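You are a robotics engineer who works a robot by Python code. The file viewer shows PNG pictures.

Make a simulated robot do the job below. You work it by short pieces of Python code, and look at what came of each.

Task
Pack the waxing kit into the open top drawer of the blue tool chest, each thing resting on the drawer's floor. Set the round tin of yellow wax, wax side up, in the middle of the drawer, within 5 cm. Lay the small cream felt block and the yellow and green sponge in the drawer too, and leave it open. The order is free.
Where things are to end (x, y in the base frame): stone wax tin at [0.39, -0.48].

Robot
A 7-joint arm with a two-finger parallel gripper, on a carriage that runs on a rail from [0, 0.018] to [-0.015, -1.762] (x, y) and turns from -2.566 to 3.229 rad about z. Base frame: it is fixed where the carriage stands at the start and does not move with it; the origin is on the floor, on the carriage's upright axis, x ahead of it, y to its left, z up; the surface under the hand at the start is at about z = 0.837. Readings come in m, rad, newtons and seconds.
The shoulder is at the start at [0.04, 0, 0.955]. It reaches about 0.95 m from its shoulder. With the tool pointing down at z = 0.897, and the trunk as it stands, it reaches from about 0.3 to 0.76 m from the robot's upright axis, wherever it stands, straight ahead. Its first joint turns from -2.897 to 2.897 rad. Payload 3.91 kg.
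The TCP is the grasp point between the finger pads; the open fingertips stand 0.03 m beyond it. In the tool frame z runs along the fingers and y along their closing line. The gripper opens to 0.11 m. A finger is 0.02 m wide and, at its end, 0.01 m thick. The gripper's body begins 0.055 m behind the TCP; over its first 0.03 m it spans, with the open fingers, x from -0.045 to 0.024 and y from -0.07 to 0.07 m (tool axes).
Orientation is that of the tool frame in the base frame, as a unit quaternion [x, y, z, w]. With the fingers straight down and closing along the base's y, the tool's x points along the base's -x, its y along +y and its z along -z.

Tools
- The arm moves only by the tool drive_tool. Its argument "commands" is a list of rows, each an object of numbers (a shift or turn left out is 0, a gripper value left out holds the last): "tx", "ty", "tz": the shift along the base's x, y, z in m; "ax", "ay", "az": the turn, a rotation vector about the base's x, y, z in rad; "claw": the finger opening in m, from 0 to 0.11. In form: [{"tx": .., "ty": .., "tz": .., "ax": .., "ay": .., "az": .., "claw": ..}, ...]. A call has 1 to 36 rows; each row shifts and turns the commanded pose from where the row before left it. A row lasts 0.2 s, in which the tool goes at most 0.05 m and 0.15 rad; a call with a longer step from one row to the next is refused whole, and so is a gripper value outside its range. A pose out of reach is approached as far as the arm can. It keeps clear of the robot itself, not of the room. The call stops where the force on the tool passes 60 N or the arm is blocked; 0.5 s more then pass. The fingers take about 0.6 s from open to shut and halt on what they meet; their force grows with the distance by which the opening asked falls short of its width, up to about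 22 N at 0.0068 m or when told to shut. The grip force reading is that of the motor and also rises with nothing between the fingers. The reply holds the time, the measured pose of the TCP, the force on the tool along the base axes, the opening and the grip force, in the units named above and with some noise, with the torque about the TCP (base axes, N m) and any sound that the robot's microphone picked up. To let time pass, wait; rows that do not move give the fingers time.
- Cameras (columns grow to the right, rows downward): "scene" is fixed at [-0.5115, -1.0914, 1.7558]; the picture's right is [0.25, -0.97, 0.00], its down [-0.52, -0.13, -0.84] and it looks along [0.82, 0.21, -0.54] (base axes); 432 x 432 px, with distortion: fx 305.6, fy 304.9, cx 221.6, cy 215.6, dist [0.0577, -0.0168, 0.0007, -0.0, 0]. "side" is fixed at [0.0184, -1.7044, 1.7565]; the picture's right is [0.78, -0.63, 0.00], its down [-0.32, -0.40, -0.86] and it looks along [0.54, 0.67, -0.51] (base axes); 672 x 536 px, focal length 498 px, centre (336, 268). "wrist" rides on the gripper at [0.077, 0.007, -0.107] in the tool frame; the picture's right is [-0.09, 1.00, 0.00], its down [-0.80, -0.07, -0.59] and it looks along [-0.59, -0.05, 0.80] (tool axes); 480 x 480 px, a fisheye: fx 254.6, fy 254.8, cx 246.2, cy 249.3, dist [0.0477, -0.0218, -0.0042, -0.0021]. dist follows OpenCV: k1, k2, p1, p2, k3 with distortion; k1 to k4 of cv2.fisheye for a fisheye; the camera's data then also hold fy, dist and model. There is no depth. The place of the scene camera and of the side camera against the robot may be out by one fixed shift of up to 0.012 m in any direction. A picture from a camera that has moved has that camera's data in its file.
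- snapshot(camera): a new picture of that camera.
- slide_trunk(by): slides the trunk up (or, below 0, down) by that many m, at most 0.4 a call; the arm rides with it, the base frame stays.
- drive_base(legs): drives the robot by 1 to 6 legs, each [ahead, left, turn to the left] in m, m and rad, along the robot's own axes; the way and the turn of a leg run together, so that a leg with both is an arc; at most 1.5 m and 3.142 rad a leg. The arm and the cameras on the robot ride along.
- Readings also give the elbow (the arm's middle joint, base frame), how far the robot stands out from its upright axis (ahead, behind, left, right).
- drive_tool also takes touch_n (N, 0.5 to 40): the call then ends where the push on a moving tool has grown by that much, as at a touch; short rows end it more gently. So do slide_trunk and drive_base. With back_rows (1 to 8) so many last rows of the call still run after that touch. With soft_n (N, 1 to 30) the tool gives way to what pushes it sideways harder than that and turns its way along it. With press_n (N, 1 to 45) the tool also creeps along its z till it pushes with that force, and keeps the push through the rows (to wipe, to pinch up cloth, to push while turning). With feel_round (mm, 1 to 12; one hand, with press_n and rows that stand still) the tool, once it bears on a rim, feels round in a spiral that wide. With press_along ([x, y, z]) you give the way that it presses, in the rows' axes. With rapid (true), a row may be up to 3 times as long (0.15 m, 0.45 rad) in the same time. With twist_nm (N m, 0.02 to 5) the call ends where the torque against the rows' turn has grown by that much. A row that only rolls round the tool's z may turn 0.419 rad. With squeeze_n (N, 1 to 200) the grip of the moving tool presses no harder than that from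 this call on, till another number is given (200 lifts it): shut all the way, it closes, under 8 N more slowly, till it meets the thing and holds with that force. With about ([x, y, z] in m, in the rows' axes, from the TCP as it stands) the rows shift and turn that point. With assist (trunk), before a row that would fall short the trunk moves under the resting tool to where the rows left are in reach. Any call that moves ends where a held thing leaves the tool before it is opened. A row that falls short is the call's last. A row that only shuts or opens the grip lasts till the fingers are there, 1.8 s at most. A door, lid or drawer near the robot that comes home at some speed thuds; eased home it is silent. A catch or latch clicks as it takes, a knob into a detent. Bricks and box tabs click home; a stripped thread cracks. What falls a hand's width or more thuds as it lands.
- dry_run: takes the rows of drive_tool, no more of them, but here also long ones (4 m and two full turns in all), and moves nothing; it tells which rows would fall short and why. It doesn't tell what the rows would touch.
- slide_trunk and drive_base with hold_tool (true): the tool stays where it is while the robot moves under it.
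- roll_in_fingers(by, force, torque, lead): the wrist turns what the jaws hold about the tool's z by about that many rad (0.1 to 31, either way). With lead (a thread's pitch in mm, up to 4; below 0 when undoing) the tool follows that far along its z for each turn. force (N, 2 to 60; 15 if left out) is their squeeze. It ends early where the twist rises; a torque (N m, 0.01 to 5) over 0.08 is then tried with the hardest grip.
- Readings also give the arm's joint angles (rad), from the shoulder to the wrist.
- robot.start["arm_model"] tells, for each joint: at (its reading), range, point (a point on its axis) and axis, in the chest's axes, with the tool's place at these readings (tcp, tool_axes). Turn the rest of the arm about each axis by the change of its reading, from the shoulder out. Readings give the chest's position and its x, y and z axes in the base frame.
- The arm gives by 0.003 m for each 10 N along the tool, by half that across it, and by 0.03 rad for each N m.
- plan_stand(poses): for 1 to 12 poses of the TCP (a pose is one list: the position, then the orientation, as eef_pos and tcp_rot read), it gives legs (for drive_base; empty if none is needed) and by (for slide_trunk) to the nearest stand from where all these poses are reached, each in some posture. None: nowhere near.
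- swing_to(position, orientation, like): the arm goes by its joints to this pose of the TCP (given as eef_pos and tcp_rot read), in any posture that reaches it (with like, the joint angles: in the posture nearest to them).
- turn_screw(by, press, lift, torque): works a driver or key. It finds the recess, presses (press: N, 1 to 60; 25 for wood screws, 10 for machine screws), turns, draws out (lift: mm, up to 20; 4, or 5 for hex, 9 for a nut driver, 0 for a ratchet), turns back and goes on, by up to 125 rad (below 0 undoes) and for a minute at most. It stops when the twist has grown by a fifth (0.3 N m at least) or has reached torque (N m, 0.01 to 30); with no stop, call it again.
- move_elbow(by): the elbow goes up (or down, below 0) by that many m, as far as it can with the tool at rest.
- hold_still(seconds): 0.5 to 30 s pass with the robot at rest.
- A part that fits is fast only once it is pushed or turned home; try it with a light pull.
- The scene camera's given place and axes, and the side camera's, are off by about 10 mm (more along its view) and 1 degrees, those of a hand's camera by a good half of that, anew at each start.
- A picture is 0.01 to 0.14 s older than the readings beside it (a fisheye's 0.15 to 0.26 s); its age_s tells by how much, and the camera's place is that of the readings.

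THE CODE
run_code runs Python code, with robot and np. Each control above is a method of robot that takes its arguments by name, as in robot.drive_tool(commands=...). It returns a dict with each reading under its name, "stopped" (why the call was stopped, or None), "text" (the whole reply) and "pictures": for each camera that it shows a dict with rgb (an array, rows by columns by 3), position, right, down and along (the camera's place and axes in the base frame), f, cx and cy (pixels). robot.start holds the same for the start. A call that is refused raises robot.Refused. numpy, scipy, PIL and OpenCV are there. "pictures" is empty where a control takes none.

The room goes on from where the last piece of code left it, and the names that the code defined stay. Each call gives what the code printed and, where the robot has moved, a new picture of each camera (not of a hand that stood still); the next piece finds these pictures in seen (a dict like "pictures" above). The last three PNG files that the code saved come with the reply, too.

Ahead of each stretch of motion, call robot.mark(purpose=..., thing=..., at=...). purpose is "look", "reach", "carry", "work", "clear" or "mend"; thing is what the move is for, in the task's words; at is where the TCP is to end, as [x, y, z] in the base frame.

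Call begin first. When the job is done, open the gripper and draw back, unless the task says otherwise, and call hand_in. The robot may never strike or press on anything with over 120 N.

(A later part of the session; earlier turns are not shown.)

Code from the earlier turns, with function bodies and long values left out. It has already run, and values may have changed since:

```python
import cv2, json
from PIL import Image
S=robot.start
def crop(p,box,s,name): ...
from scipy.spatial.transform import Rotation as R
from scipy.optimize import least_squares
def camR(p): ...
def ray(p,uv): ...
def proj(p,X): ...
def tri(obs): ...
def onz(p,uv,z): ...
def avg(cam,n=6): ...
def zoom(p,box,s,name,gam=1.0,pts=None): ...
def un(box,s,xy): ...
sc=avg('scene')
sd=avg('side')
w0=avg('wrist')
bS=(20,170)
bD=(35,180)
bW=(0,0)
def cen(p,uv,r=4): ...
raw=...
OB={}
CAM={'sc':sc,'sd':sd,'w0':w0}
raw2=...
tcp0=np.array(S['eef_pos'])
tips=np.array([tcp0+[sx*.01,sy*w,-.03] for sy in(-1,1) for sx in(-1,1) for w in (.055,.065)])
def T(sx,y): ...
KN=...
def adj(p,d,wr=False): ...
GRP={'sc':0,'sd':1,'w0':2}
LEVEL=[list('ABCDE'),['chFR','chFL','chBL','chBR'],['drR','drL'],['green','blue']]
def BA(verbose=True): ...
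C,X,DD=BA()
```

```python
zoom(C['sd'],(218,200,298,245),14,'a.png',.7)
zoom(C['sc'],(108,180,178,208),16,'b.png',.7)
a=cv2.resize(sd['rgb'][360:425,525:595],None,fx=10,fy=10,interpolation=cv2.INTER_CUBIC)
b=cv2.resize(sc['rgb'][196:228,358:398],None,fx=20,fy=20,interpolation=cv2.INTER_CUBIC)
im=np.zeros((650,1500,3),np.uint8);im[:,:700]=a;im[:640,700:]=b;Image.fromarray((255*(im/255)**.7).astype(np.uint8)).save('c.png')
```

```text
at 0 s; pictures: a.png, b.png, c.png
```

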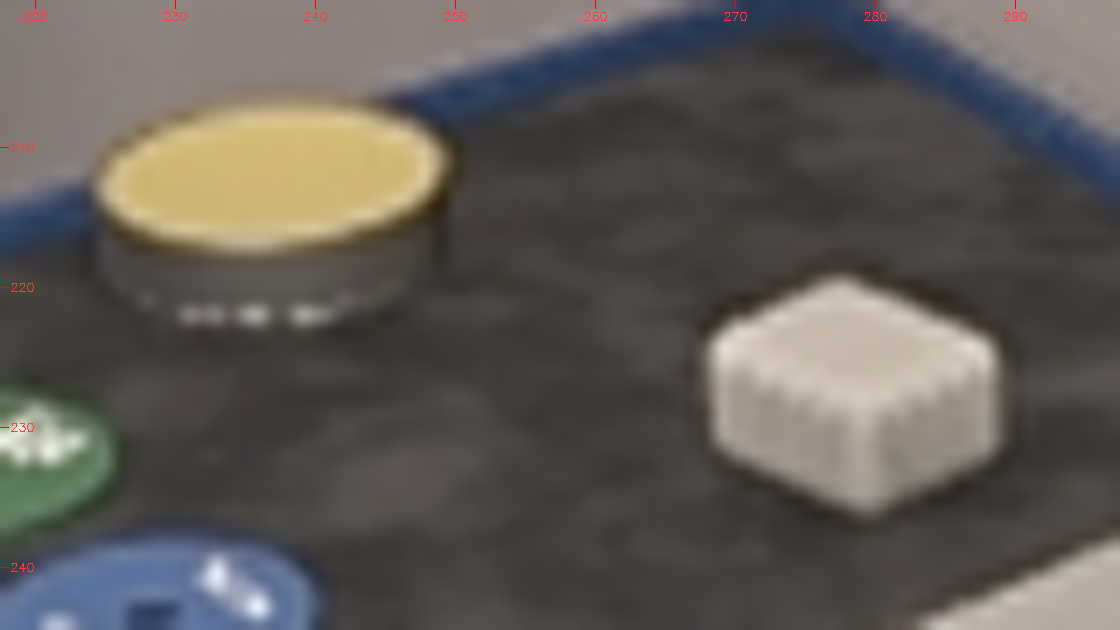

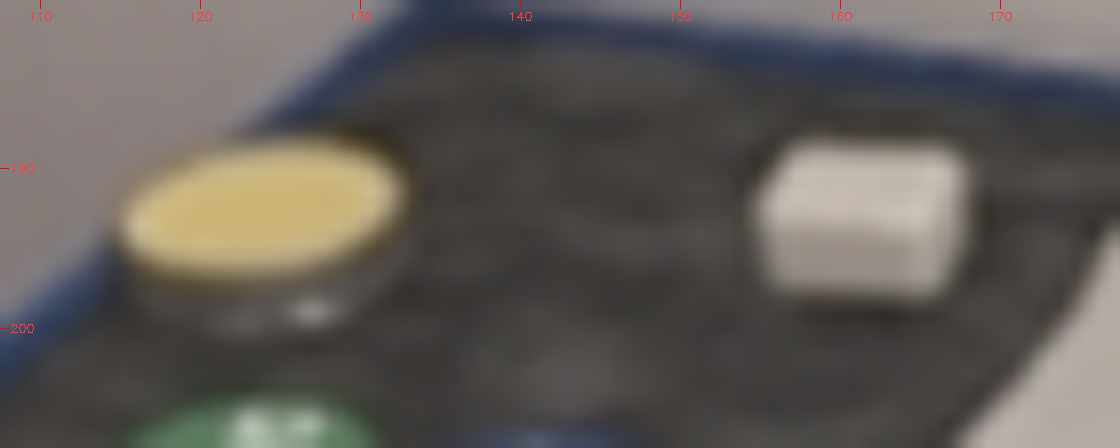

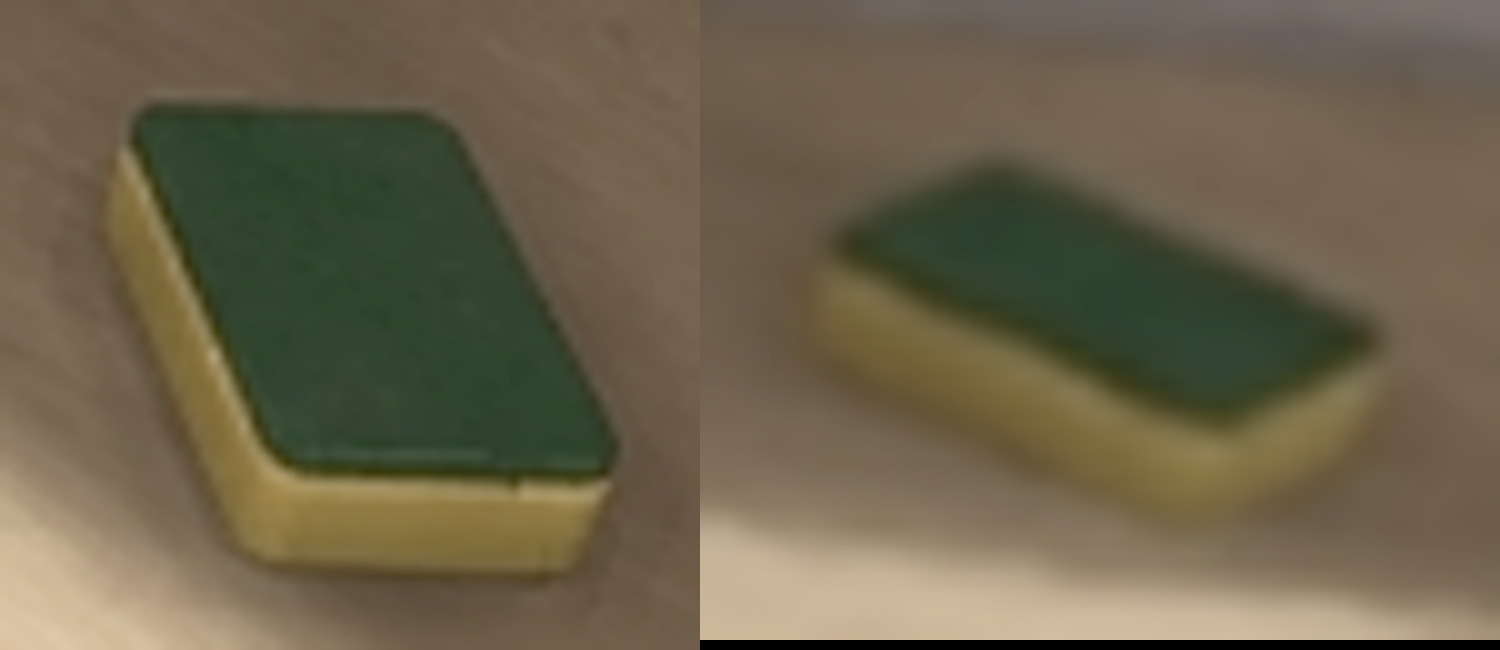

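```python
np.set_printoptions(precision=4,suppress=True)
SD,SC=C['sd'],C['sc']
# tin
for p,b,s,pts in ((SD,(218,200),14,[(92,187),(450,157),(285,101),(250,255),(150,125),(390,220)]),(SC,(108,180),16,[(117,222),(405,190),(290,139),(230,276)])):
    P=np.array([onz(p,un(b,s,q),.9837) for q in pts]);print('tin r',np.linalg.norm(P[:,:2]-X['tin'][:2],axis=1))
print('tin bottom',onz(SD,un((218,200),14,(255,328)),.961))
# block
bl={'FL':((700,350),(755,205)),'FR':((872,412),(940,218)),'BR':((1005,348),(970,150)),'BL':((838,272),(790,140))}
for k,(a,b) in bl.items(): print(k,tri([(SD,un((218,200),14,a)),(SC,un((108,180),16,b))]))
print('blk bottom',tri([(SD,un((218,200),14,(872,520))),(SC,un((108,180),16,(938,299)))]))
for k,(a,b) in bl.items(): print(k,onz(SD,un((218,200),14,a),.99),onz(SC,un((108,180),16,b),.99))
sp={'a':((120,98),(810-700,248)),'b':((450,113),(995-700,148)),'c':((635,465),(1400-700,325)),'d':((280,460),(1220-700,425))}
for k,(a,b) in sp.items(): print(k,tri([(SD,un((525,360),10,a)),(SC,un((358,196),20,b))]),onz(SD,un((525,360),10,a),1.062))
print('sp bottom',tri([(SD,un((525,360),10,(248,572))),(SC,un((358,196),20,(1190-700,540)))]))
# shelf edges
def onx(p,uv,x):
    d=ray(p,uv);return p['position']+d*(x-p['position'][0])/d[0]
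for nm,q in (('top beam low',(106,259)),('top beam low2',(1050,670)),('top beam up',(1050,560)),('shelf edge',(90,828)),('shelf edge2',(690,1332))): print(nm,onx(SD,un((320,90),3,q),.537))
for nm,q in (('top beam low',(225,313)),('top beam low2',(805,347)),('shelf edge',(135,846)),('shelf edge2',(805,944))): print(nm,onx(SC,un((270,70),5,q),.537))
print('brush',tri([(SD,un((320,90),3,(765,1130))),(SC,un((270,70),5,(775,790)))]))
for q in ((695,1185),(765,1245),(940,1140),(880,1047)): print('brush',onz(SD,un((320,90),3,q),1.065))
print('bottle',onz(SD,un((320,90),3,(385,825)),1.03),onz(SD,un((320,90),3,(292,765)),1.03),onz(SD,un((320,90),3,(420,805)),1.03))
# drawer floor corners
for q in ((1000,182),(183,322),(990,630),(305,735)): print('floor',onz(C['w0'],un((0,0),3,q),.838))
```

```text
tin r [0.0455 0.0467 0.0469 0.0477 0.0482 0.0442]
tin r [0.0464 0.0464 0.054  0.0466]
tin bottom [ 0.7623 -0.2325  0.961 ]
FL (array([ 0.8138, -0.3668,  0.9936]), [array([ 0. , -0.8]), array([0.1, 0.5])])
FR (array([ 0.8231, -0.4283,  0.9953]), [array([-0., -0.]), array([0., 0.])])
BR (array([ 0.8676, -0.4204,  0.9968]), [array([ 0. , -0.3]), array([0. , 0.2])])
BL (array([ 0.8604, -0.3577,  0.9958]), [array([-0. , -0.3]), array([0. , 0.2])])
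blk bottom (array([ 0.824 , -0.4241,  0.9638]), [array([-0.,  0.]), array([-0., -0.])])
FL [ 0.8144 -0.3651  0.99  ] [ 0.825  -0.3604  0.99  ]
FR [ 0.8286 -0.4196  0.99  ] [ 0.8325 -0.4237  0.99  ]
BR [ 0.8737 -0.411   0.99  ] [ 0.8821 -0.4133  0.99  ]
BL [ 0.8654 -0.3495  0.99  ] [ 0.8729 -0.351   0.99  ]
a (array([ 0.8057, -1.3851,  1.0609]), [array([-0.1,  1. ]), array([-0.2, -0.4])]) [ 0.8073 -1.384   1.062 ]
b (array([ 0.8529, -1.4289,  1.0645]), [array([ 0. , -0.2]), array([0. , 0.1])]) [ 0.8552 -1.4283  1.062 ]
c (array([ 0.7902, -1.4994,  1.0651]), [array([ 0. , -0.1]), array([0. , 0.1])]) [ 0.7934 -1.4986  1.062 ]
d (array([ 0.7421, -1.457 ,  1.0626]), [array([-0. ,  0.2]), array([-0.1, -0.1])]) [ 0.7433 -1.4565  1.062 ]
sp bottom (array([ 0.741 , -1.4582,  1.0346]), [array([-0. ,  0.3]), array([-0.1, -0.1])])
top beam low [ 0.537  -1.1207  1.4582]
top beam low2 [ 0.537  -1.6063  1.4568]
top beam up [ 0.537  -1.5938  1.4947]
shelf edge [ 0.537  -1.1203  1.04  ]
shelf edge2 [ 0.537  -1.5794  1.0325]
top beam low [ 0.537  -1.1172  1.4551]
top beam low2 [ 0.537  -1.4468  1.4569]
shelf edge [ 0.537  -1.1165  1.0265]
shelf edge2 [ 0.537  -1.5841  1.0294]
brush (array([ 0.6081, -1.5593,  1.1107]), [array([ 0. , -1.2]), array([0.2, 0.4])])
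brush [ 0.5877 -1.5442  1.065 ]
brush [ 0.5839 -1.5847  1.065 ]
brush [ 0.7151 -1.6128  1.065 ]
brush [ 0.7517 -1.5634  1.065 ]
bottle [ 0.7095 -1.2416  1.03  ] [ 0.7065 -1.1551  1.03  ] [ 0.7457 -1.2438  1.03  ]
floor [ 0.1974 -0.1773  0.838 ]
floor [ 0.1995 -0.7638  0.838 ]
floor [ 0.5321 -0.1736  0.838 ]
floor [ 0.5795 -0.7841  0.838 ]
at 0 s; pictures: none, as the robot has not moved
```

```python
zoom(SD,(0,200,160,536),3,'a.png',.6)
zoom(SC,(0,250,130,432),5,'b.png',.6)
zoom(C['w0'],(260,0,480,100),6,'c.png',.7)
print(tri([(SD,un(bD,4,(52,421))),(SC,un(bS,5,(60,567))),(C['w0'],un(bW,3,(1033,82)))]))
print(tri([(SD,un(bD,4,(305,860))),(SC,un(bS,5,(800,722))),(C['w0'],un(bW,3,(91,262)))]))
print(tri([(SD,un(bD,4,(313,890))),(SC,un(bS,5,(800,749)))]))
print(tri([(SD,un(bD,4,(418,980))),(SC,un(bS,5,(853,790)))]))
```

```text
(array([ 0.1432, -0.1842,  0.9266]), [array([ 0.3, -0.5]), array([0.1, 0.4]), array([ 0.1, -0.4])])
(array([ 0.1384, -0.7648,  0.9295]), [array([-0.2,  0. ]), array([-0.5,  0.4]), array([-0.5,  1.1])])
(array([ 0.1379, -0.7651,  0.9063]), [array([-0.1,  0.1]), array([-0. , -0.1])])
(array([ 0.1743, -0.786 ,  0.8259]), [array([ 0. , -0.2]), array([0. , 0.1])])
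at 0 s; pictures: a.png, b.png, c.png
```

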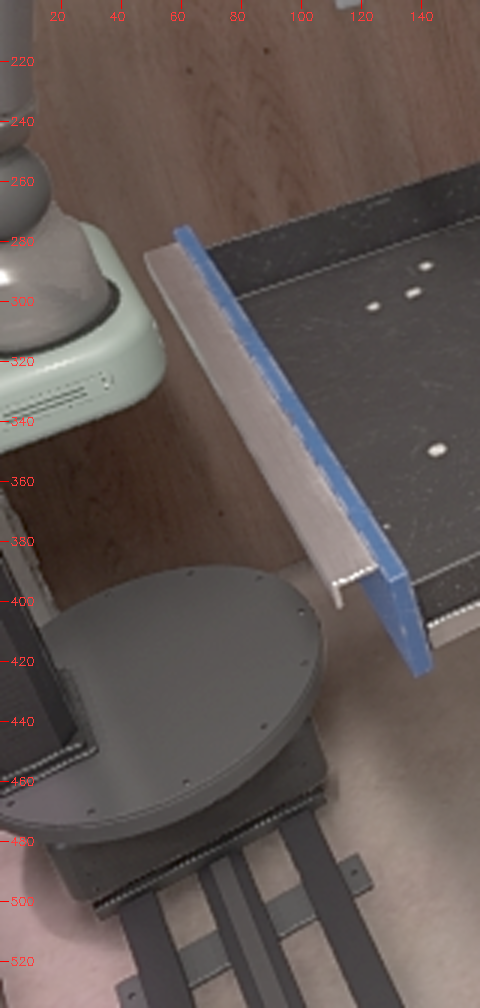

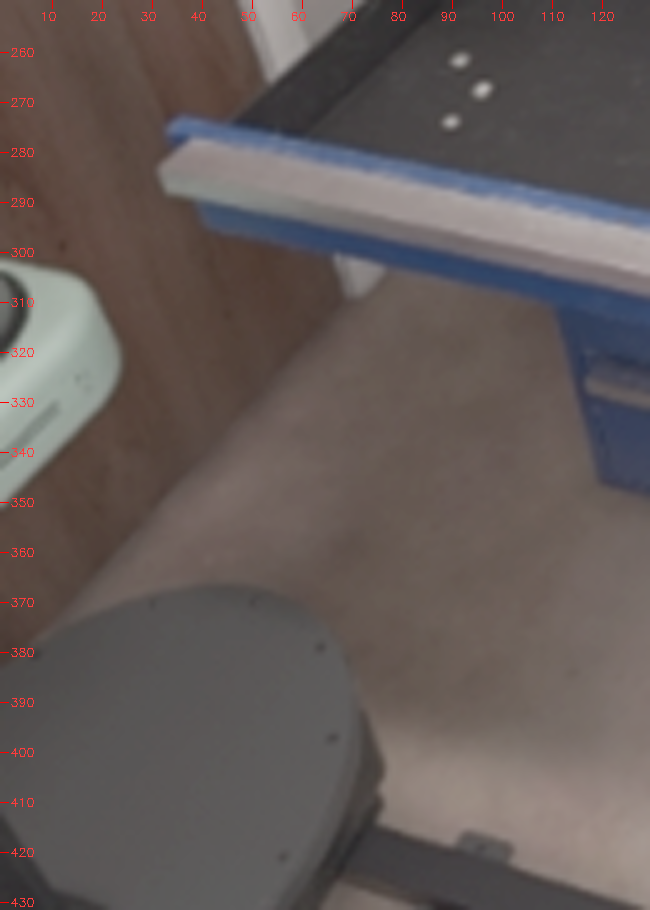

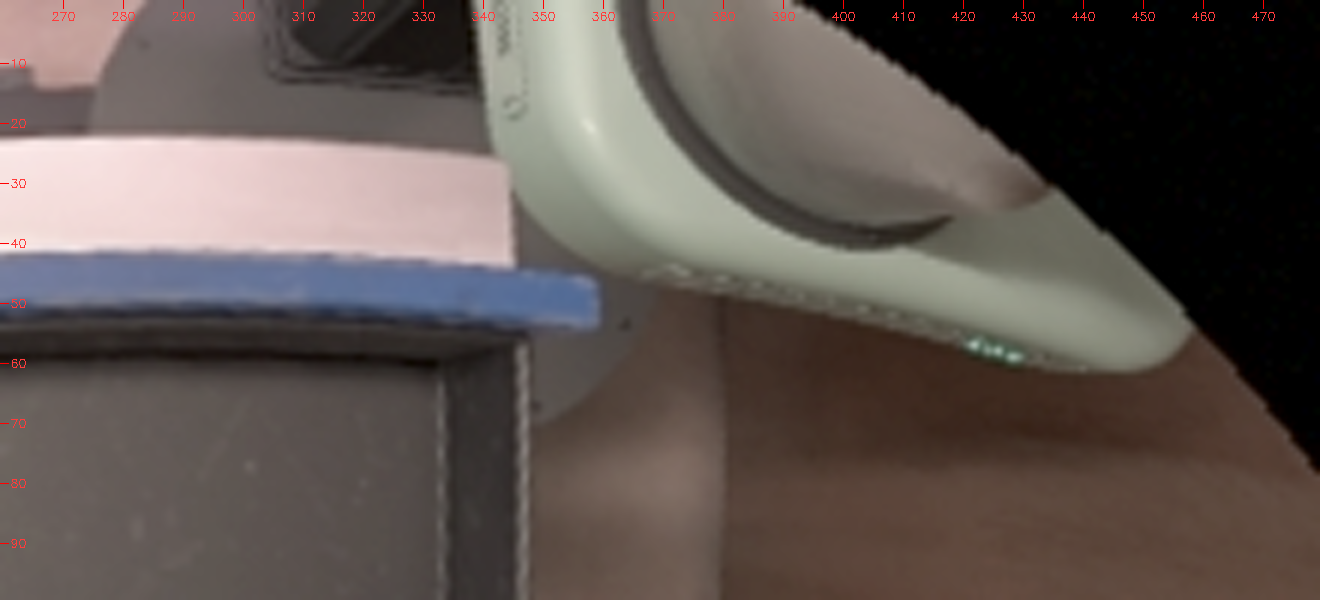

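```python
W0=C['w0']
print('mark',tri([(SD,un((0,200),3,(107,381))),(SC,un((0,250),5,(85,380))),(W0,un((260,0),6,(516,105)))]))
for z in (.72,.74,.76,.78,.795):
    print(z,'front face',[onz(W0,un((260,0),6,q),z)[:2].round(3) for q in ((680,272),(850,312),(995,350))],'ring',[onz(W0,un((260,0),6,q),z)[:2].round(3) for q in ((860,250),(700,180),(622,20))], 'side sil',onz(SD,un((0,200),3,(165,360)),z)[:2].round(3),onz(SD,un((0,200),3,(105,230)),z)[:2].round(3))
th=np.linspace(0,2*np.pi,60)
pts=np.vstack([np.c_[.04+r*np.cos(th),r*np.sin(th),z+0*th] for r,z in ((.085,.794),(.06,.955))])
zoom(SD,(0,200,160,400),5,'a.png',.6,proj(SD,pts))
print(robot.plan_stand.__doc__)
```

```text
mark (array([ 0.0766, -0.1135,  0.7542]), [array([0.3, 0.3]), array([-0.3, -0.3]), array([-0.2, -0.3])])
0.72 front face [array([ 0.134, -0.031]), array([0.137, 0.053]), array([0.138, 0.134])] ring [array([0.106, 0.06 ]), array([ 0.089, -0.019]), array([ 0.017, -0.049])] side sil [ 0.138 -0.055] [0.15  0.289]
0.74 front face [array([ 0.138, -0.041]), array([0.141, 0.04 ]), array([0.141, 0.119])] ring [array([0.11 , 0.047]), array([ 0.094, -0.029]), array([ 0.024, -0.058])] side sil [ 0.136 -0.087] [0.147 0.25 ]
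0.76 front face [array([ 0.141, -0.051]), array([0.144, 0.028]), array([0.144, 0.104])] ring [array([0.115, 0.034]), array([ 0.099, -0.04 ]), array([ 0.031, -0.067])] side sil [ 0.133 -0.119] [0.145 0.212]
0.78 front face [array([ 0.144, -0.061]), array([0.147, 0.015]), array([0.148, 0.089])] ring [array([0.119, 0.021]), array([ 0.104, -0.05 ]), array([ 0.038, -0.077])] side sil [ 0.131 -0.151] [0.142 0.173]
0.795 front face [array([ 0.147, -0.068]), array([0.15 , 0.006]), array([0.15 , 0.078])] ring [array([0.122, 0.012]), array([ 0.107, -0.058]), array([ 0.044, -0.084])] side sil [ 0.129 -0.175] [0.14  0.145]
None
at 0 s; pictures: a.png
```

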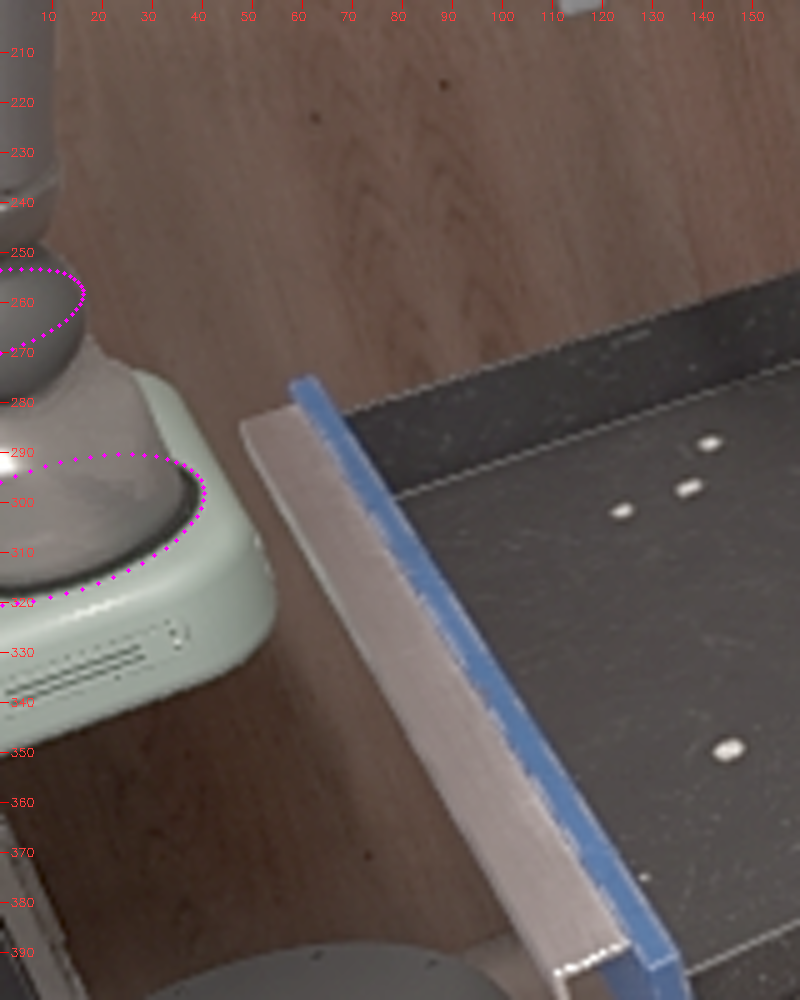

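```python
AM=S['arm_model'];Q0=np.array(AM['at']);PT=np.array(AM['point']);AX=np.array(AM['axis']);AX/=np.linalg.norm(AX,axis=1)[:,None];RG=np.array(AM['range'])
def fk(q,ch):
    Rm=np.eye(3);t=np.zeros(3);pts=[]
    for i in range(7):
        pts.append(Rm@PT[i]+t+ch)
        Ri=R.from_rotvec(AX[i]*(q[i]-Q0[i])).as_matrix()
        t=t+Rm@(PT[i]-Ri@PT[i]);Rm=Rm@Ri
    return Rm@np.array(AM['tcp'])+t+ch,Rm@np.array(AM['tool_axes']).T,np.array(pts)
def ori(head,tilt,flip=False):
    """wrist leans towards compass heading `head` by `tilt`; camera on the low side unless flip"""
    h=np.radians(head);t=np.radians(tilt);u=np.array([np.cos(h),np.sin(h),0])
    z=-u*np.sin(t)-np.array([0,0,1])*np.cos(t);x=u*np.cos(t)-np.array([0,0,1])*np.sin(t)
    if flip:x=-x
    return R.from_matrix(np.c_[x,np.cross(z,x),z])
def ik(p,rot,ch,q0=None):
    q0=np.array([0,.6,0,1,0,1.2,0]) if q0 is None else np.array(q0)
    def f(q):
        a,b,_=fk(q,ch);return np.r_[(a-p)*100,(R.from_matrix(b)*rot.inv()).as_rotvec()*30,.05*q[2]]
    s=least_squares(f,np.clip(q0,RG[:,0]+1e-3,RG[:,1]-1e-3),bounds=(RG[:,0],RG[:,1]));return s.x,np.linalg.norm(s.fun[:3])/100
def segd(a,b,P):
    t=np.clip((P-a)@(b-a)/((b-a)@(b-a)),0,1);return np.linalg.norm(P-a-t[:,None]*(b-a),axis=1).min()
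HND=np.array([[x,y,.93] for x in (.14,.197) for y in np.arange(-.79,-.16,.01)])
def tcp_for(c,zlow,rot,off=.003):
    """TCP so that the lowest fingertip corner is at zlow and the tip's middle is `off` past c"""
    M=rot.as_matrix();z=M[:,2];u=-z.copy();u[2]=0;u/=np.linalg.norm(u)
    tip=np.r_[c[:2],zlow+.01*abs(M[2,0])]-u*off
    return tip-.03*z
tin=np.array([.7888,-.198]);blk=np.array([.8412,-.3933]);spg=np.array([.799,-1.442])
for cy,dz in ((-.3,0),(-.3,.04),(-.33,.04)):
  ch=np.array([-.003,cy,.9542+dz]);print('stand',cy,dz)
  for nm,c,zl,rot in (('tin',tin,.966,ori(232,30)),('tinup',tin,1.02,ori(232,30)),('blk',blk,.967,ori(190,36)),('blkup',blk,1.02,ori(190,36)),('tinpl',np.array([.39,-.48]),.842,ori(232,30)),('blkpl',np.array([.42,-.3]),.842,ori(190,36))):
    p=tcp_for(c,zl,rot);q,e=ik(p,rot,ch);P=fk(q,ch)[2]
    print(nm,p.round(3),q.round(2),round(e,4),'elbow',P[3].round(2),'upper arm-handle',round(segd(P[1],P[3],HND),3),'fore',round(segd(P[3],P[5],HND),3))
rot=ori(232,30);p=tcp_for(tin,.966,rot)
print(robot.plan_stand(poses=[list(p)+list(rot.as_quat()),list(tcp_for(blk,.967,ori(190,36)))+list(ori(190,36).as_quat())])['text'])
```

```text
stand -0.3 0
tin [ 0.781 -0.207  0.997] [-0.02  0.89  0.    0.75  0.43  1.18 -0.99] 0.0 elbow [ 0.36 -0.29  1.16] upper arm-handle 0.077 fore 0.283
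tinup [ 0.781 -0.207  1.051] [-0.02  0.94  0.    0.52  0.41  1.36 -0.91] 0.0 elbow [ 0.37 -0.29  1.15] upper arm-handle 0.073 fore 0.276
blk [ 0.827 -0.396  0.997] [ 0.17  0.89  0.    0.79  0.26  0.88 -0.45] 0.0 elbow [ 0.35 -0.35  1.16] upper arm-handle 0.077 fore 0.28
blkup [ 0.827 -0.396  1.05 ] [ 0.17  0.92  0.    0.59  0.23  1.05 -0.4 ] 0.0 elbow [ 0.36 -0.36  1.16] upper arm-handle 0.075 fore 0.277
tinpl [ 0.383 -0.489  0.873] [ 0.76  0.27  0.    2.2   0.71  0.86 -2.2 ] 0.0 elbow [ 0.14 -0.4   1.31] upper arm-handle 0.106 fore 0.172
blkpl [ 0.406 -0.303  0.872] [-0.08  0.03 -0.18  2.57  1.77  0.17 -2.  ] 0.013 elbow [ 0.09 -0.3   1.33] upper arm-handle 0.106 fore 0.158
stand -0.3 0.04
tin [ 0.781 -0.207  0.997] [-0.02  0.9   0.    0.85  0.45  1.09 -1.04] 0.0 elbow [ 0.36 -0.29  1.2 ] upper arm-handle 0.11 fore 0.316
tinup [ 0.781 -0.207  1.051] [-0.02  0.9   0.    0.71  0.43  1.22 -0.97] 0.0 elbow [ 0.36 -0.29  1.2 ] upper arm-handle 0.11 fore 0.316
blk [ 0.827 -0.396  0.997] [ 0.17  0.9   0.    0.88  0.29  0.78 -0.49] 0.0 elbow [ 0.35 -0.36  1.2 ] upper arm-handle 0.11 fore 0.313
blkup [ 0.827 -0.396  1.05 ] [ 0.17  0.89  0.    0.75  0.25  0.92 -0.44] 0.0 elbow [ 0.35 -0.35  1.2 ] upper arm-handle 0.111 fore 0.314
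tinpl [ 0.383 -0.489  0.873] [ 0.76  0.36  0.    2.23  0.78  0.78 -2.3 ] 0.0 elbow [ 0.16 -0.42  1.34] upper arm-handle 0.121 fore 0.172
blkpl [ 0.406 -0.303  0.872] [ 1.12  0.35  1.11  2.57  0.7  -0.21 -1.04] 0.0204 elbow [ 0.13 -0.42  1.35] upper arm-handle 0.121 fore 0.165
stand -0.33 0.04
tin [ 0.781 -0.207  0.997] [-0.06  0.9   0.    0.84  0.44  1.07 -1.  ] 0.0 elbow [ 0.36 -0.31  1.2 ] upper arm-handle 0.11 fore 0.314
tinup [ 0.781 -0.207  1.051] [-0.06  0.9   0.    0.69  0.41  1.21 -0.93] 0.0 elbow [ 0.36 -0.31  1.2 ] upper arm-handle 0.11 fore 0.314
blk [ 0.827 -0.396  0.997] [ 0.13  0.88  0.    0.91  0.26  0.76 -0.44] 0.0 elbow [ 0.35 -0.37  1.21] upper arm-handle 0.111 fore 0.317
blkup [ 0.827 -0.396  1.05 ] [ 0.13  0.87  0.    0.79  0.23  0.89 -0.39] 0.0 elbow [ 0.35 -0.37  1.21] upper arm-handle 0.112 fore 0.319
tinpl [ 0.383 -0.489  0.873] [ 0.7   0.32  0.    2.29  0.83  0.74 -2.3 ] 0.0 elbow [ 0.16 -0.43  1.34] upper arm-handle 0.121 fore 0.172
blkpl [ 0.406 -0.303  0.872] [ 0.79  0.25  0.87  2.57  0.49 -0.19 -0.68] 0.0212 elbow [ 0.14 -0.39  1.36] upper arm-handle 0.121 fore 0.166
legs: None
by: None
at 0 s; pictures: scene, wrist, side
```

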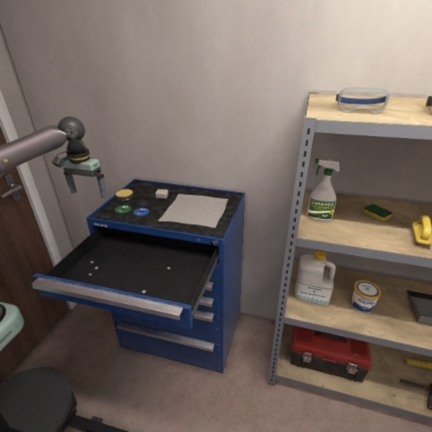

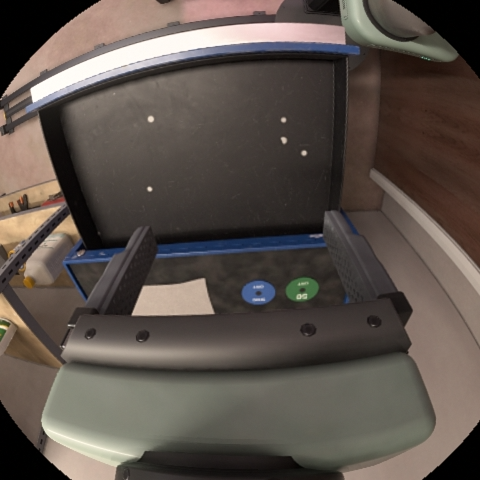

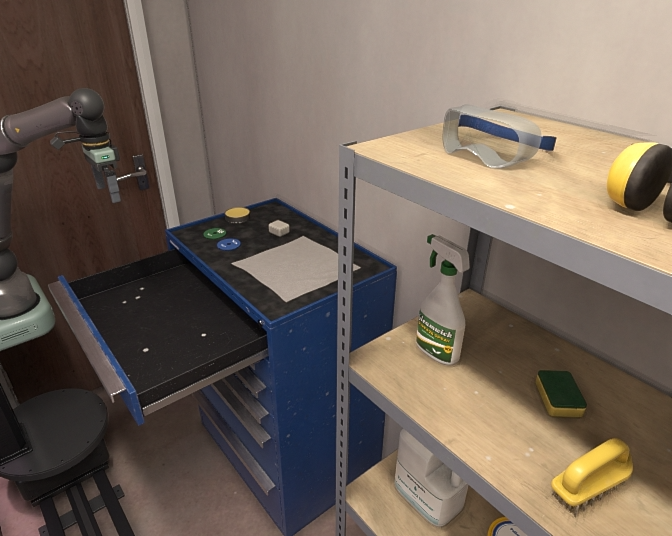

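```python
def ps(*L):
    r=robot.plan_stand(poses=[list(map(float,p))+list(map(float,rot.as_quat())) for p,rot in L]);return r['text'].replace('\n',' | ')
for nm,c,zl,hs in (('tin',tin,.966,((232,30),(232,40),(180,25),(180,35),(120,35),(165,35))),('blk',blk,.967,((190,36),(190,45),(190,55))),('spg',spg,1.04,((228,30),(228,40),(138,30),(138,40)))):
    for h,t in hs:
        rot=ori(h,t);print(nm,h,t,ps((tcp_for(c,zl,rot),rot)))
rot=ori(228,30,True);print('spg flip',ps((tcp_for(spg,1.04,rot),rot)))
rot=ori(232,30);print('place',ps((tcp_for(np.array([.39,-.48]),.842,rot),rot)))
def row(dp,drot,claw=None):
    v=drot.as_rotvec();d=dict(tx=float(dp[0]),ty=float(dp[1]),tz=float(dp[2]),ax=float(v[0]),ay=float(v[1]),az=float(v[2]))
    if claw is not None:d['claw']=float(claw)
    return d
r0=R.from_quat(S['tcp_rot'])
for h,t in ((120,35),(165,35),(180,30)):
    rot=ori(h,t);print(h,t,robot.dry_run(commands=[row(tcp_for(tin,.966,rot)-tcp0,rot*r0.inv())])['text'])
```

```text
tin 232 30 legs: None | by: None
tin 232 40 legs: [[-0.0019, -0.2299, 0.0]] | by: 0.0
tin 180 25 legs: [] | by: 0.1
tin 180 35 legs: [] | by: 0.1
tin 120 35 legs: [] | by: 0.1
tin 165 35 legs: [] | by: 0.1
blk 190 36 legs: [[-0.003, -0.3688, 0.0]] | by: 0.0
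blk 190 45 legs: [[-0.0025, -0.308, 0.0]] | by: 0.0
blk 190 55 legs: [[-0.003, -0.3688, 0.0]] | by: 0.0
spg 228 30 legs: None | by: None
spg 228 40 legs: None | by: None
spg 138 30 legs: None | by: None
spg 138 40 legs: [[-0.01, -1.208, 0.0]] | by: 0.1
spg flip legs: None | by: None
place legs: [[-0.0006, -0.0688, 0.0]] | by: 0.0
120 35 every row is in reach
165 35 every row is in reach
180 30 every row is in reach
at 0 s; pictures: scene, wrist, side
```

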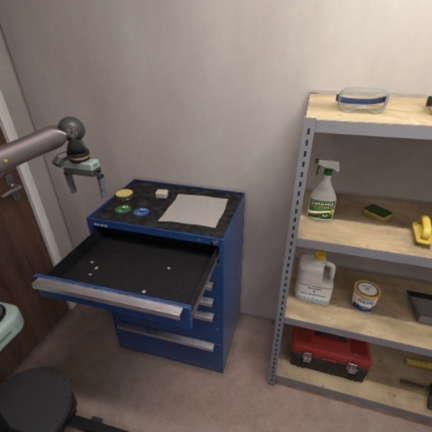

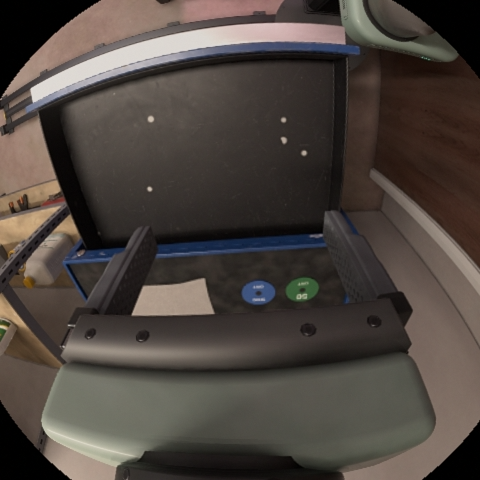

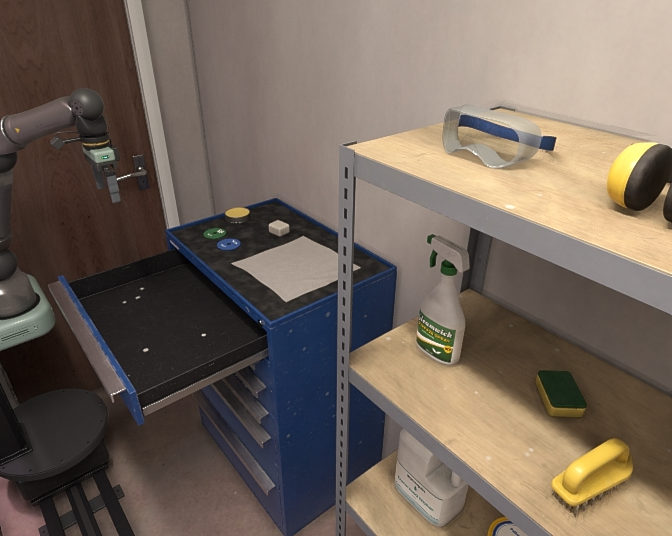

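```python
from scipy.spatial.transform import Slerp
cur={'p':tcp0.copy(),'r':r0,'last':S}
def plan(wps,v=.042,w=.13,blend=.05,claw=None,ease=(2,3),start=None):
    p0,rr=(cur['p'],cur['r']) if start is None else start
    P=[np.array(p0)]+[np.array(a,float) for a,_ in wps];Rs=R.concatenate([rr]+[b for _,b in wps]);n=len(P)-1
    sl=Slerp(np.arange(n+1),Rs);L=[max(np.linalg.norm(P[i+1]-P[i]),1e-6) for i in range(n)]
    us=np.linspace(0,n,300*n+1);pts=np.array([np.interp(us,np.arange(n+1),np.array(P)[:,k]) for k in range(3)]).T
    for i in range(1,n):
        a=min(blend/L[i-1],.5);b=min(blend/L[i],.5);A=P[i]+(P[i-1]-P[i])*a;B=P[i]+(P[i+1]-P[i])*b
        m=(us>=i-a)&(us<=i+b);t=np.where(us[m]<i,.5*(us[m]-(i-a))/a,.5+.5*(us[m]-i)/b)[:,None]
        pts[m]=(1-t)**2*A+2*t*(1-t)*P[i]+t**2*B
    rs=sl(us);ds=np.maximum(np.linalg.norm(np.diff(pts,axis=0),axis=1)/v,(rs[1:]*rs[:-1].inv()).magnitude()/w)+1e-9
    s=np.r_[0,np.cumsum(ds)];N=1
    while True:
        k=np.arange(N);wt=np.minimum(1,np.minimum((k+1)/(ease[0]+1),(N-k)/(ease[1]+1)))
        if wt.sum()>=s[-1]:break
        N+=1
    ss=np.r_[0,np.cumsum(wt)]/wt.sum()*s[-1];uu=np.clip(np.interp(ss,s,us),0,n)
    pp=np.array([np.interp(uu,us,pts[:,k]) for k in range(3)]).T;rq=sl(uu)
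    rows=[row(pp[i+1]-pp[i],rq[i+1]*rq[i].inv(),(claw(i,N) if callable(claw) else claw)) for i in range(N)]
    return rows,pp,rq
def rep(r):
    cur['last']=r
    print({k:r.get(k) for k in ('stopped','clock','eef_pos','ft_force','wrist_torque','width','finger_force','joint angles','elbow','robot x, y, heading','trunk travel left (down, up)')})
    ex=[l for l in r['text'].split('\n') if l.split(':')[0] not in S];
    if ex:print(ex)
def sync(r): cur['p']=np.array(r['eef_pos']);cur['r']=R.from_quat(r['tcp_rot'])
def go(pl,**kw):
    rows,pp,rq=pl;r=robot.drive_tool(commands=rows,**kw);rep(r)
    e=np.array(r['eef_pos'])-pp[-1];print('err',e.round(4),(R.from_quat(r['tcp_rot'])*rq[-1].inv()).as_rotvec().round(3))
    if r['stopped'] or np.linalg.norm(e)>.004:sync(r)
    else:cur['p']=pp[-1].copy();cur['r']=rq[-1]
    return r
def fingers(p,rot,w):
    return np.array([p+rot.apply([sx*.01,sy*(w/2+t),z]) for sy in(-1,1) for t in(0,.01) for sx in(-1,1) for z in(.03,.02)])
rT=ori(118,36);gT=tcp_for(tin,.9665,rT,.004);zT=rT.as_matrix()[:,2]
print(gT);F=fingers(gT,rT,.11);print(F[np.argsort(-F[:,1])][:6])
preT=gT-zT*.045+[0,0,.025]
pl=plan([(preT+[-.06,0,.05],rT),(preT,rT)])
print(len(pl[0]),robot.dry_run(commands=pl[0]+[row(gT-preT,R.identity())])['text'])
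ch=np.array(S['chest position']);q=Q0
for p,rr in list(zip(pl[1],pl[2]))[::3]+[(preT,rT),(gT,rT)]:
    q,e=ik(p,rr,ch,q);P=fk(q,ch)[2];print(p.round(3),q.round(2),round(e,4),round(segd(P[1],P[3],HND),3))
print('wall',onz(W0,un((0,0),3,(1142,632)),0))
```

```text
[ 0.7824 -0.186   0.9966]
[[ 0.8415 -0.1587  0.9746]
 [ 0.8327 -0.1634  0.9746]
 [ 0.8443 -0.1639  0.9665]
 [ 0.8354 -0.1686  0.9665]
 [ 0.8491 -0.173   0.9863]
 [ 0.8403 -0.1777  0.9863]]
16 every row is in reach
[ 0.331 -0.364  1.259] [ 0.9   0.27 -0.    0.97 -0.    1.9  -0.9 ] 0.0 0.193
[ 0.396 -0.329  1.233] [ 0.75  0.22  0.    1.12  0.01  1.69 -0.57] 0.0 0.196
[ 0.495 -0.277  1.194] [ 0.52  0.23  0.    1.24 -0.07  1.4  -0.06] 0.0 0.197
[ 0.593 -0.225  1.155] [ 0.3   0.34  0.    1.22 -0.27  1.21  0.48] 0.0 0.195
[ 0.691 -0.174  1.114] [ 0.12  0.57 -0.    1.02 -0.51  1.21  1.01] 0.0 0.191
[ 0.762 -0.163  1.064] [ 0.08  0.85  0.    0.68 -0.54  1.28  1.07] 0.0 0.183
[ 0.77  -0.163  1.058] [ 0.08  0.89 -0.    0.62 -0.54  1.3   1.06] 0.0 0.182
[ 0.782 -0.186  0.997] [ 0.12  0.94 -0.    0.7  -0.55  1.17  1.1 ] 0.0 0.178
wall [1.0075 0.4645 0.    ]
at 0 s; pictures: scene, wrist, side
```

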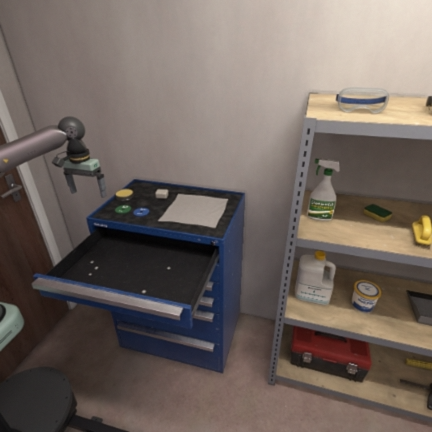

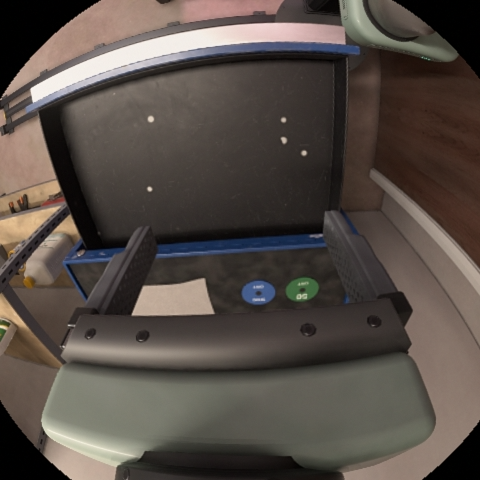

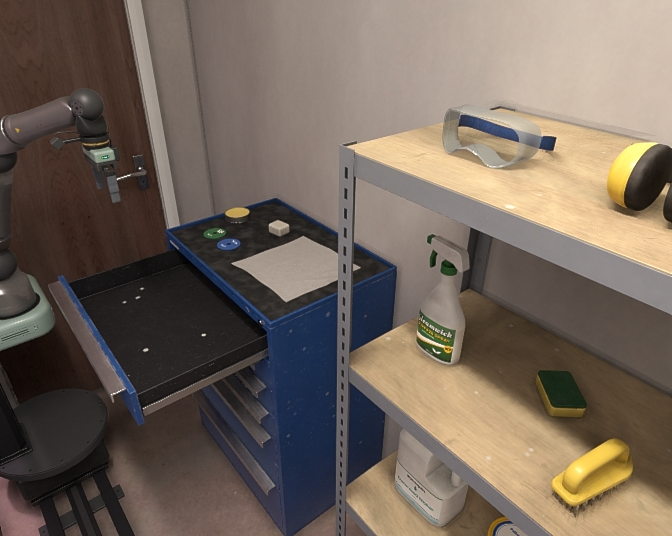

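```python
robot.mark(purpose='reach',thing='round tin of yellow wax',at=gT.round(3).tolist())
r=go(pl)
w1=avg('wrist',4);sd1=avg('side',4);sc1=avg('scene',4)
def fix(p,g): return adj(p,DD[g])
W1=fix(w1,2)
circ=lambda c,r,z,n=36:np.c_[c[0]+r*np.cos(np.linspace(0,2*np.pi,n)),c[1]+r*np.sin(np.linspace(0,2*np.pi,n)),np.full(n,z)]
zoom(W1,(80,60,420,330),4,'a.png',.7,proj(W1,np.vstack([circ(tin,.046,.9837),X['green'],X['blue'],X['cloth1'],X['cloth2'],X['cloth3'],X['chFR'],X['chBR'],fingers(np.array(r['eef_pos']),R.from_quat(r['tcp_rot']),.11)[::2]])))
zoom(fix(sd1,1),(170,120,310,260),7,'b.png',.7,proj(SD,fingers(np.array(r['eef_pos']),R.from_quat(r['tcp_rot']),.11)[::2]))
```

```text
{'stopped': None, 'clock': 3.7, 'eef_pos': [0.7697, -0.1632, 1.0588], 'ft_force': [1.3, -0.2, 0.1], 'wrist_torque': [0.0, 0.0, -0.02], 'width': 0.1099, 'finger_force': 0.1, 'joint angles': [0.016, 0.895, -0.222, 0.62, -0.344, 1.276, 1.002], 'elbow': [0.3606, -0.0119, 1.1654], 'robot x, y, heading': [-0.0009, -0.0002, 0.002], 'trunk travel left (down, up)': [-0.4, 0.19]}
["joints allow a turn about the tool's z of: [2.094, -4.014]"]
err [-0.0003 -0.0006  0.0007] [ 0.005 -0.     0.001]
at 4 s; pictures: scene, wrist, side, a.png, b.png
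```

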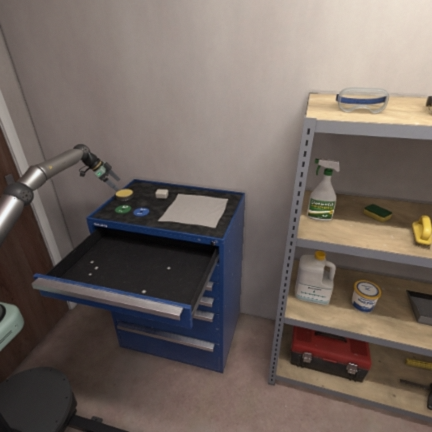

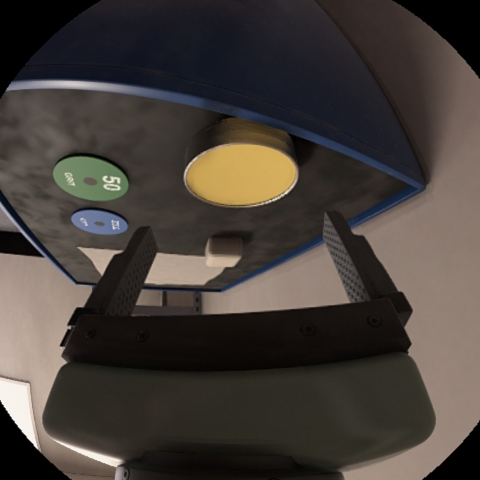

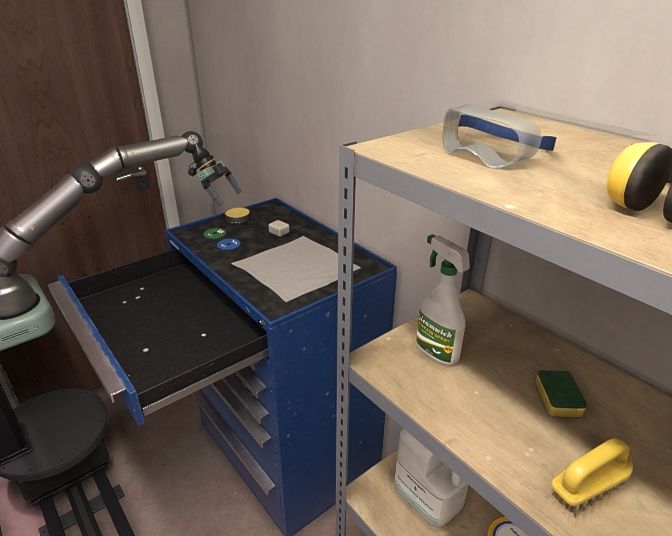

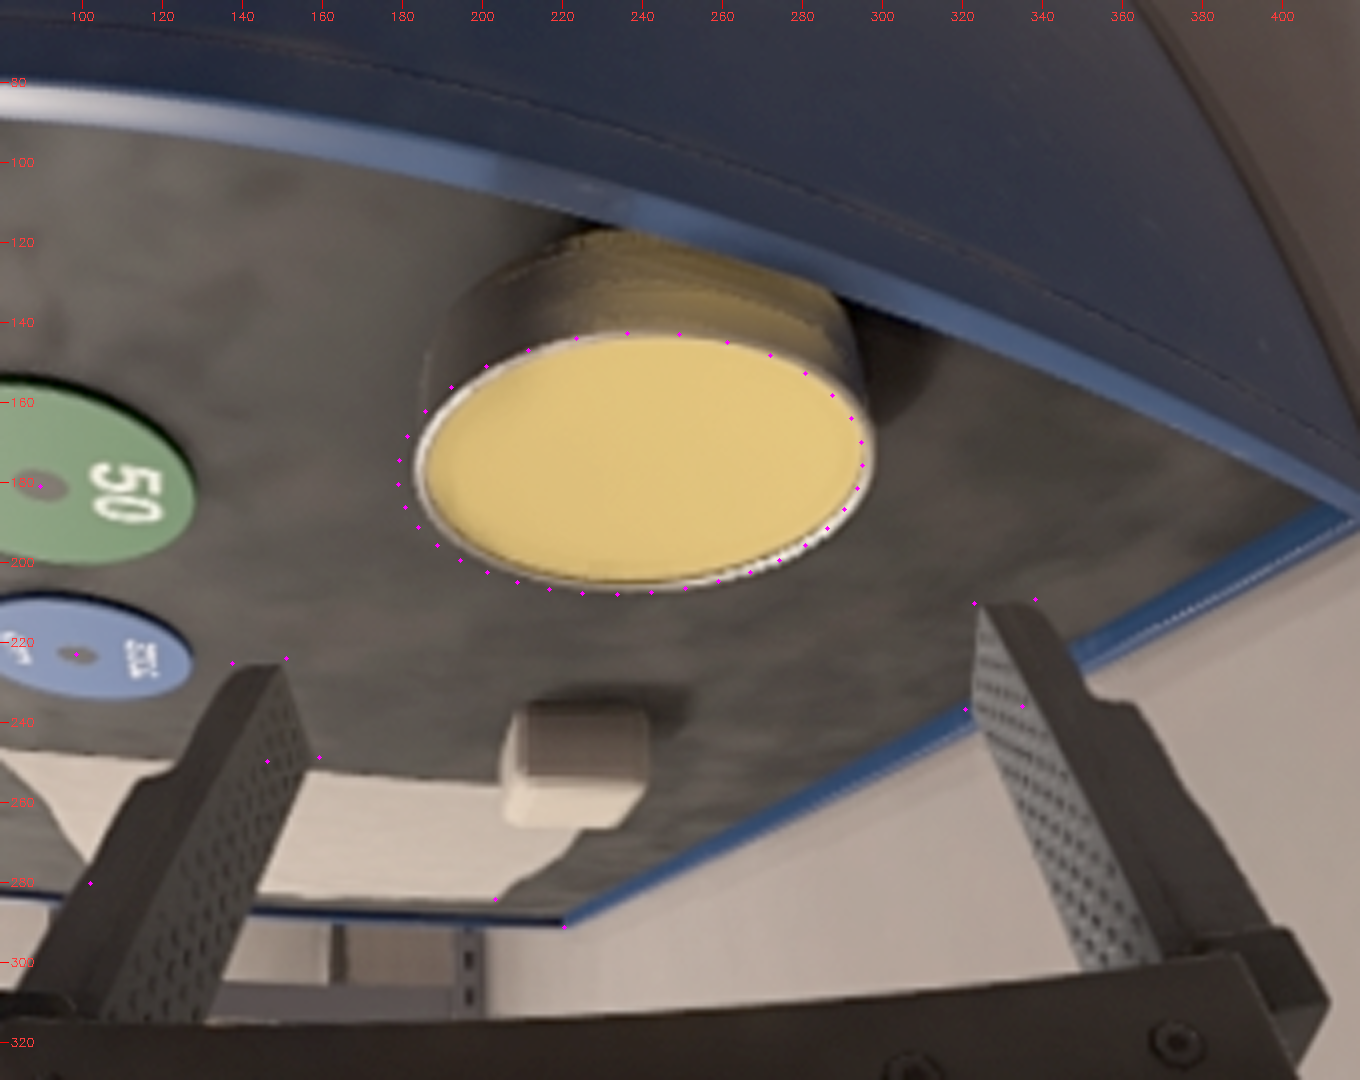

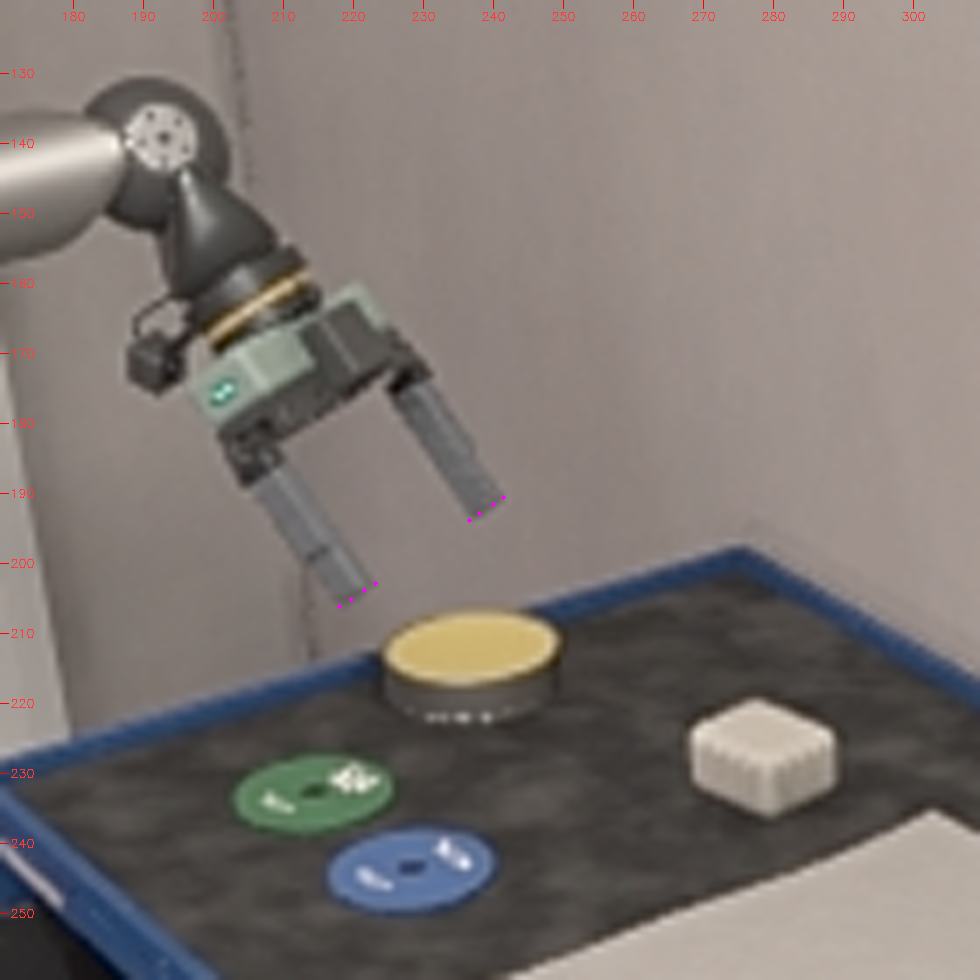

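```python
u1=lambda q:un((80,60),4,q)
rim=[(414,470),(875,455),(640,331),(640,592),(480,372),(800,365),(480,555),(800,548)]
sdr=[un((218,200),14,q) for q in [(92,187),(450,157),(285,101),(250,255),(150,125),(390,220)]]
def f(x):
    a=[np.linalg.norm(onz(W1,u1(q),x[2])[:2]-x[:2])-x[3] for q in rim]
    b=[.3*(np.linalg.norm(onz(SD,q,x[2])[:2]-x[:2])-x[3]) for q in sdr]
    return np.r_[a,b]*1000
s=least_squares(f,[.79,-.198,.984,.046]);print(s.x,s.fun.round(1));tin=s.x[:2].copy()
print('lip inner',[onz(W1,u1(q),.969) for q in ((300,152),(600,225),(900,322))],'outer',[onz(W1,u1(q),.969) for q in ((300,118),(600,180),(900,280))])
# tin bottom edge
for q in ((520,262),(470,298)):
    zs=np.arange(.955,.97,.0005);d=[abs(np.linalg.norm(onz(W1,u1(q),z)[:2]-tin)-s.x[3]) for z in zs];print('bottom z',zs[np.argmin(d)])
print('blk',tri([(SD,un((218,200),14,(700,350))),(SC,un((108,180),16,(755,205))),(W1,u1((518,778)))]))
print('blk',tri([(SD,un((218,200),14,(838,272))),(SC,un((108,180),16,(790,140))),(W1,u1((650,778)))]))
print('blk',tri([(SD,un((218,200),14,(1005,348))),(SC,un((108,180),16,(970,150))),(W1,u1((617,828)))]))
print('blk',tri([(SD,un((218,200),14,(872,412))),(SC,un((108,180),16,(940,218))),(W1,u1((503,826)))]))
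print('blk bottom',tri([(SD,un((218,200),14,(710,445))),(SC,un((108,180),16,(768,295))),(W1,u1((520,703)))]))
```

```text
[ 0.7908 -0.1965  0.9832  0.0454] [-0.2  0.5 -0.1  1.2  0.7 -0.8 -1.3 -0.6  0.3  0.1  0.   1.1  0.8 -0.3]
lip inner [array([ 0.7148, -0.1459,  0.969 ]), array([ 0.7631, -0.1476,  0.969 ]), array([ 0.8222, -0.1487,  0.969 ])] outer [array([ 0.7137, -0.1395,  0.969 ]), array([ 0.7597, -0.1387,  0.969 ]), array([ 0.8157, -0.1394,  0.969 ])]
bottom z 0.9604999999999994
bottom z 0.9619999999999992
blk (array([ 0.8148, -0.3656,  0.9924]), [array([ 0.1, -0.6]), array([0. , 0.6]), array([0.2, 0.6])])
blk (array([ 0.8614, -0.356 ,  0.9934]), [array([0., 0.]), array([-0.1,  0.5]), array([0.9, 1.7])])
blk (array([ 0.8712, -0.4172,  0.994 ]), [array([ 0.4, -0.2]), array([-0.2,  0.3]), array([-0.2,  0.5])])
blk (array([ 0.8254, -0.4262,  0.9934]), [array([0.2, 0. ]), array([-0.2,  0.1]), array([-0.1,  0.4])])
blk bottom (array([ 0.8151, -0.3661,  0.963 ]), [array([0.1, 0.2]), array([-0.1, -0.2]), array([-0.3, -0.2])])
at 4 s; pictures: none, as the robot has not moved
```

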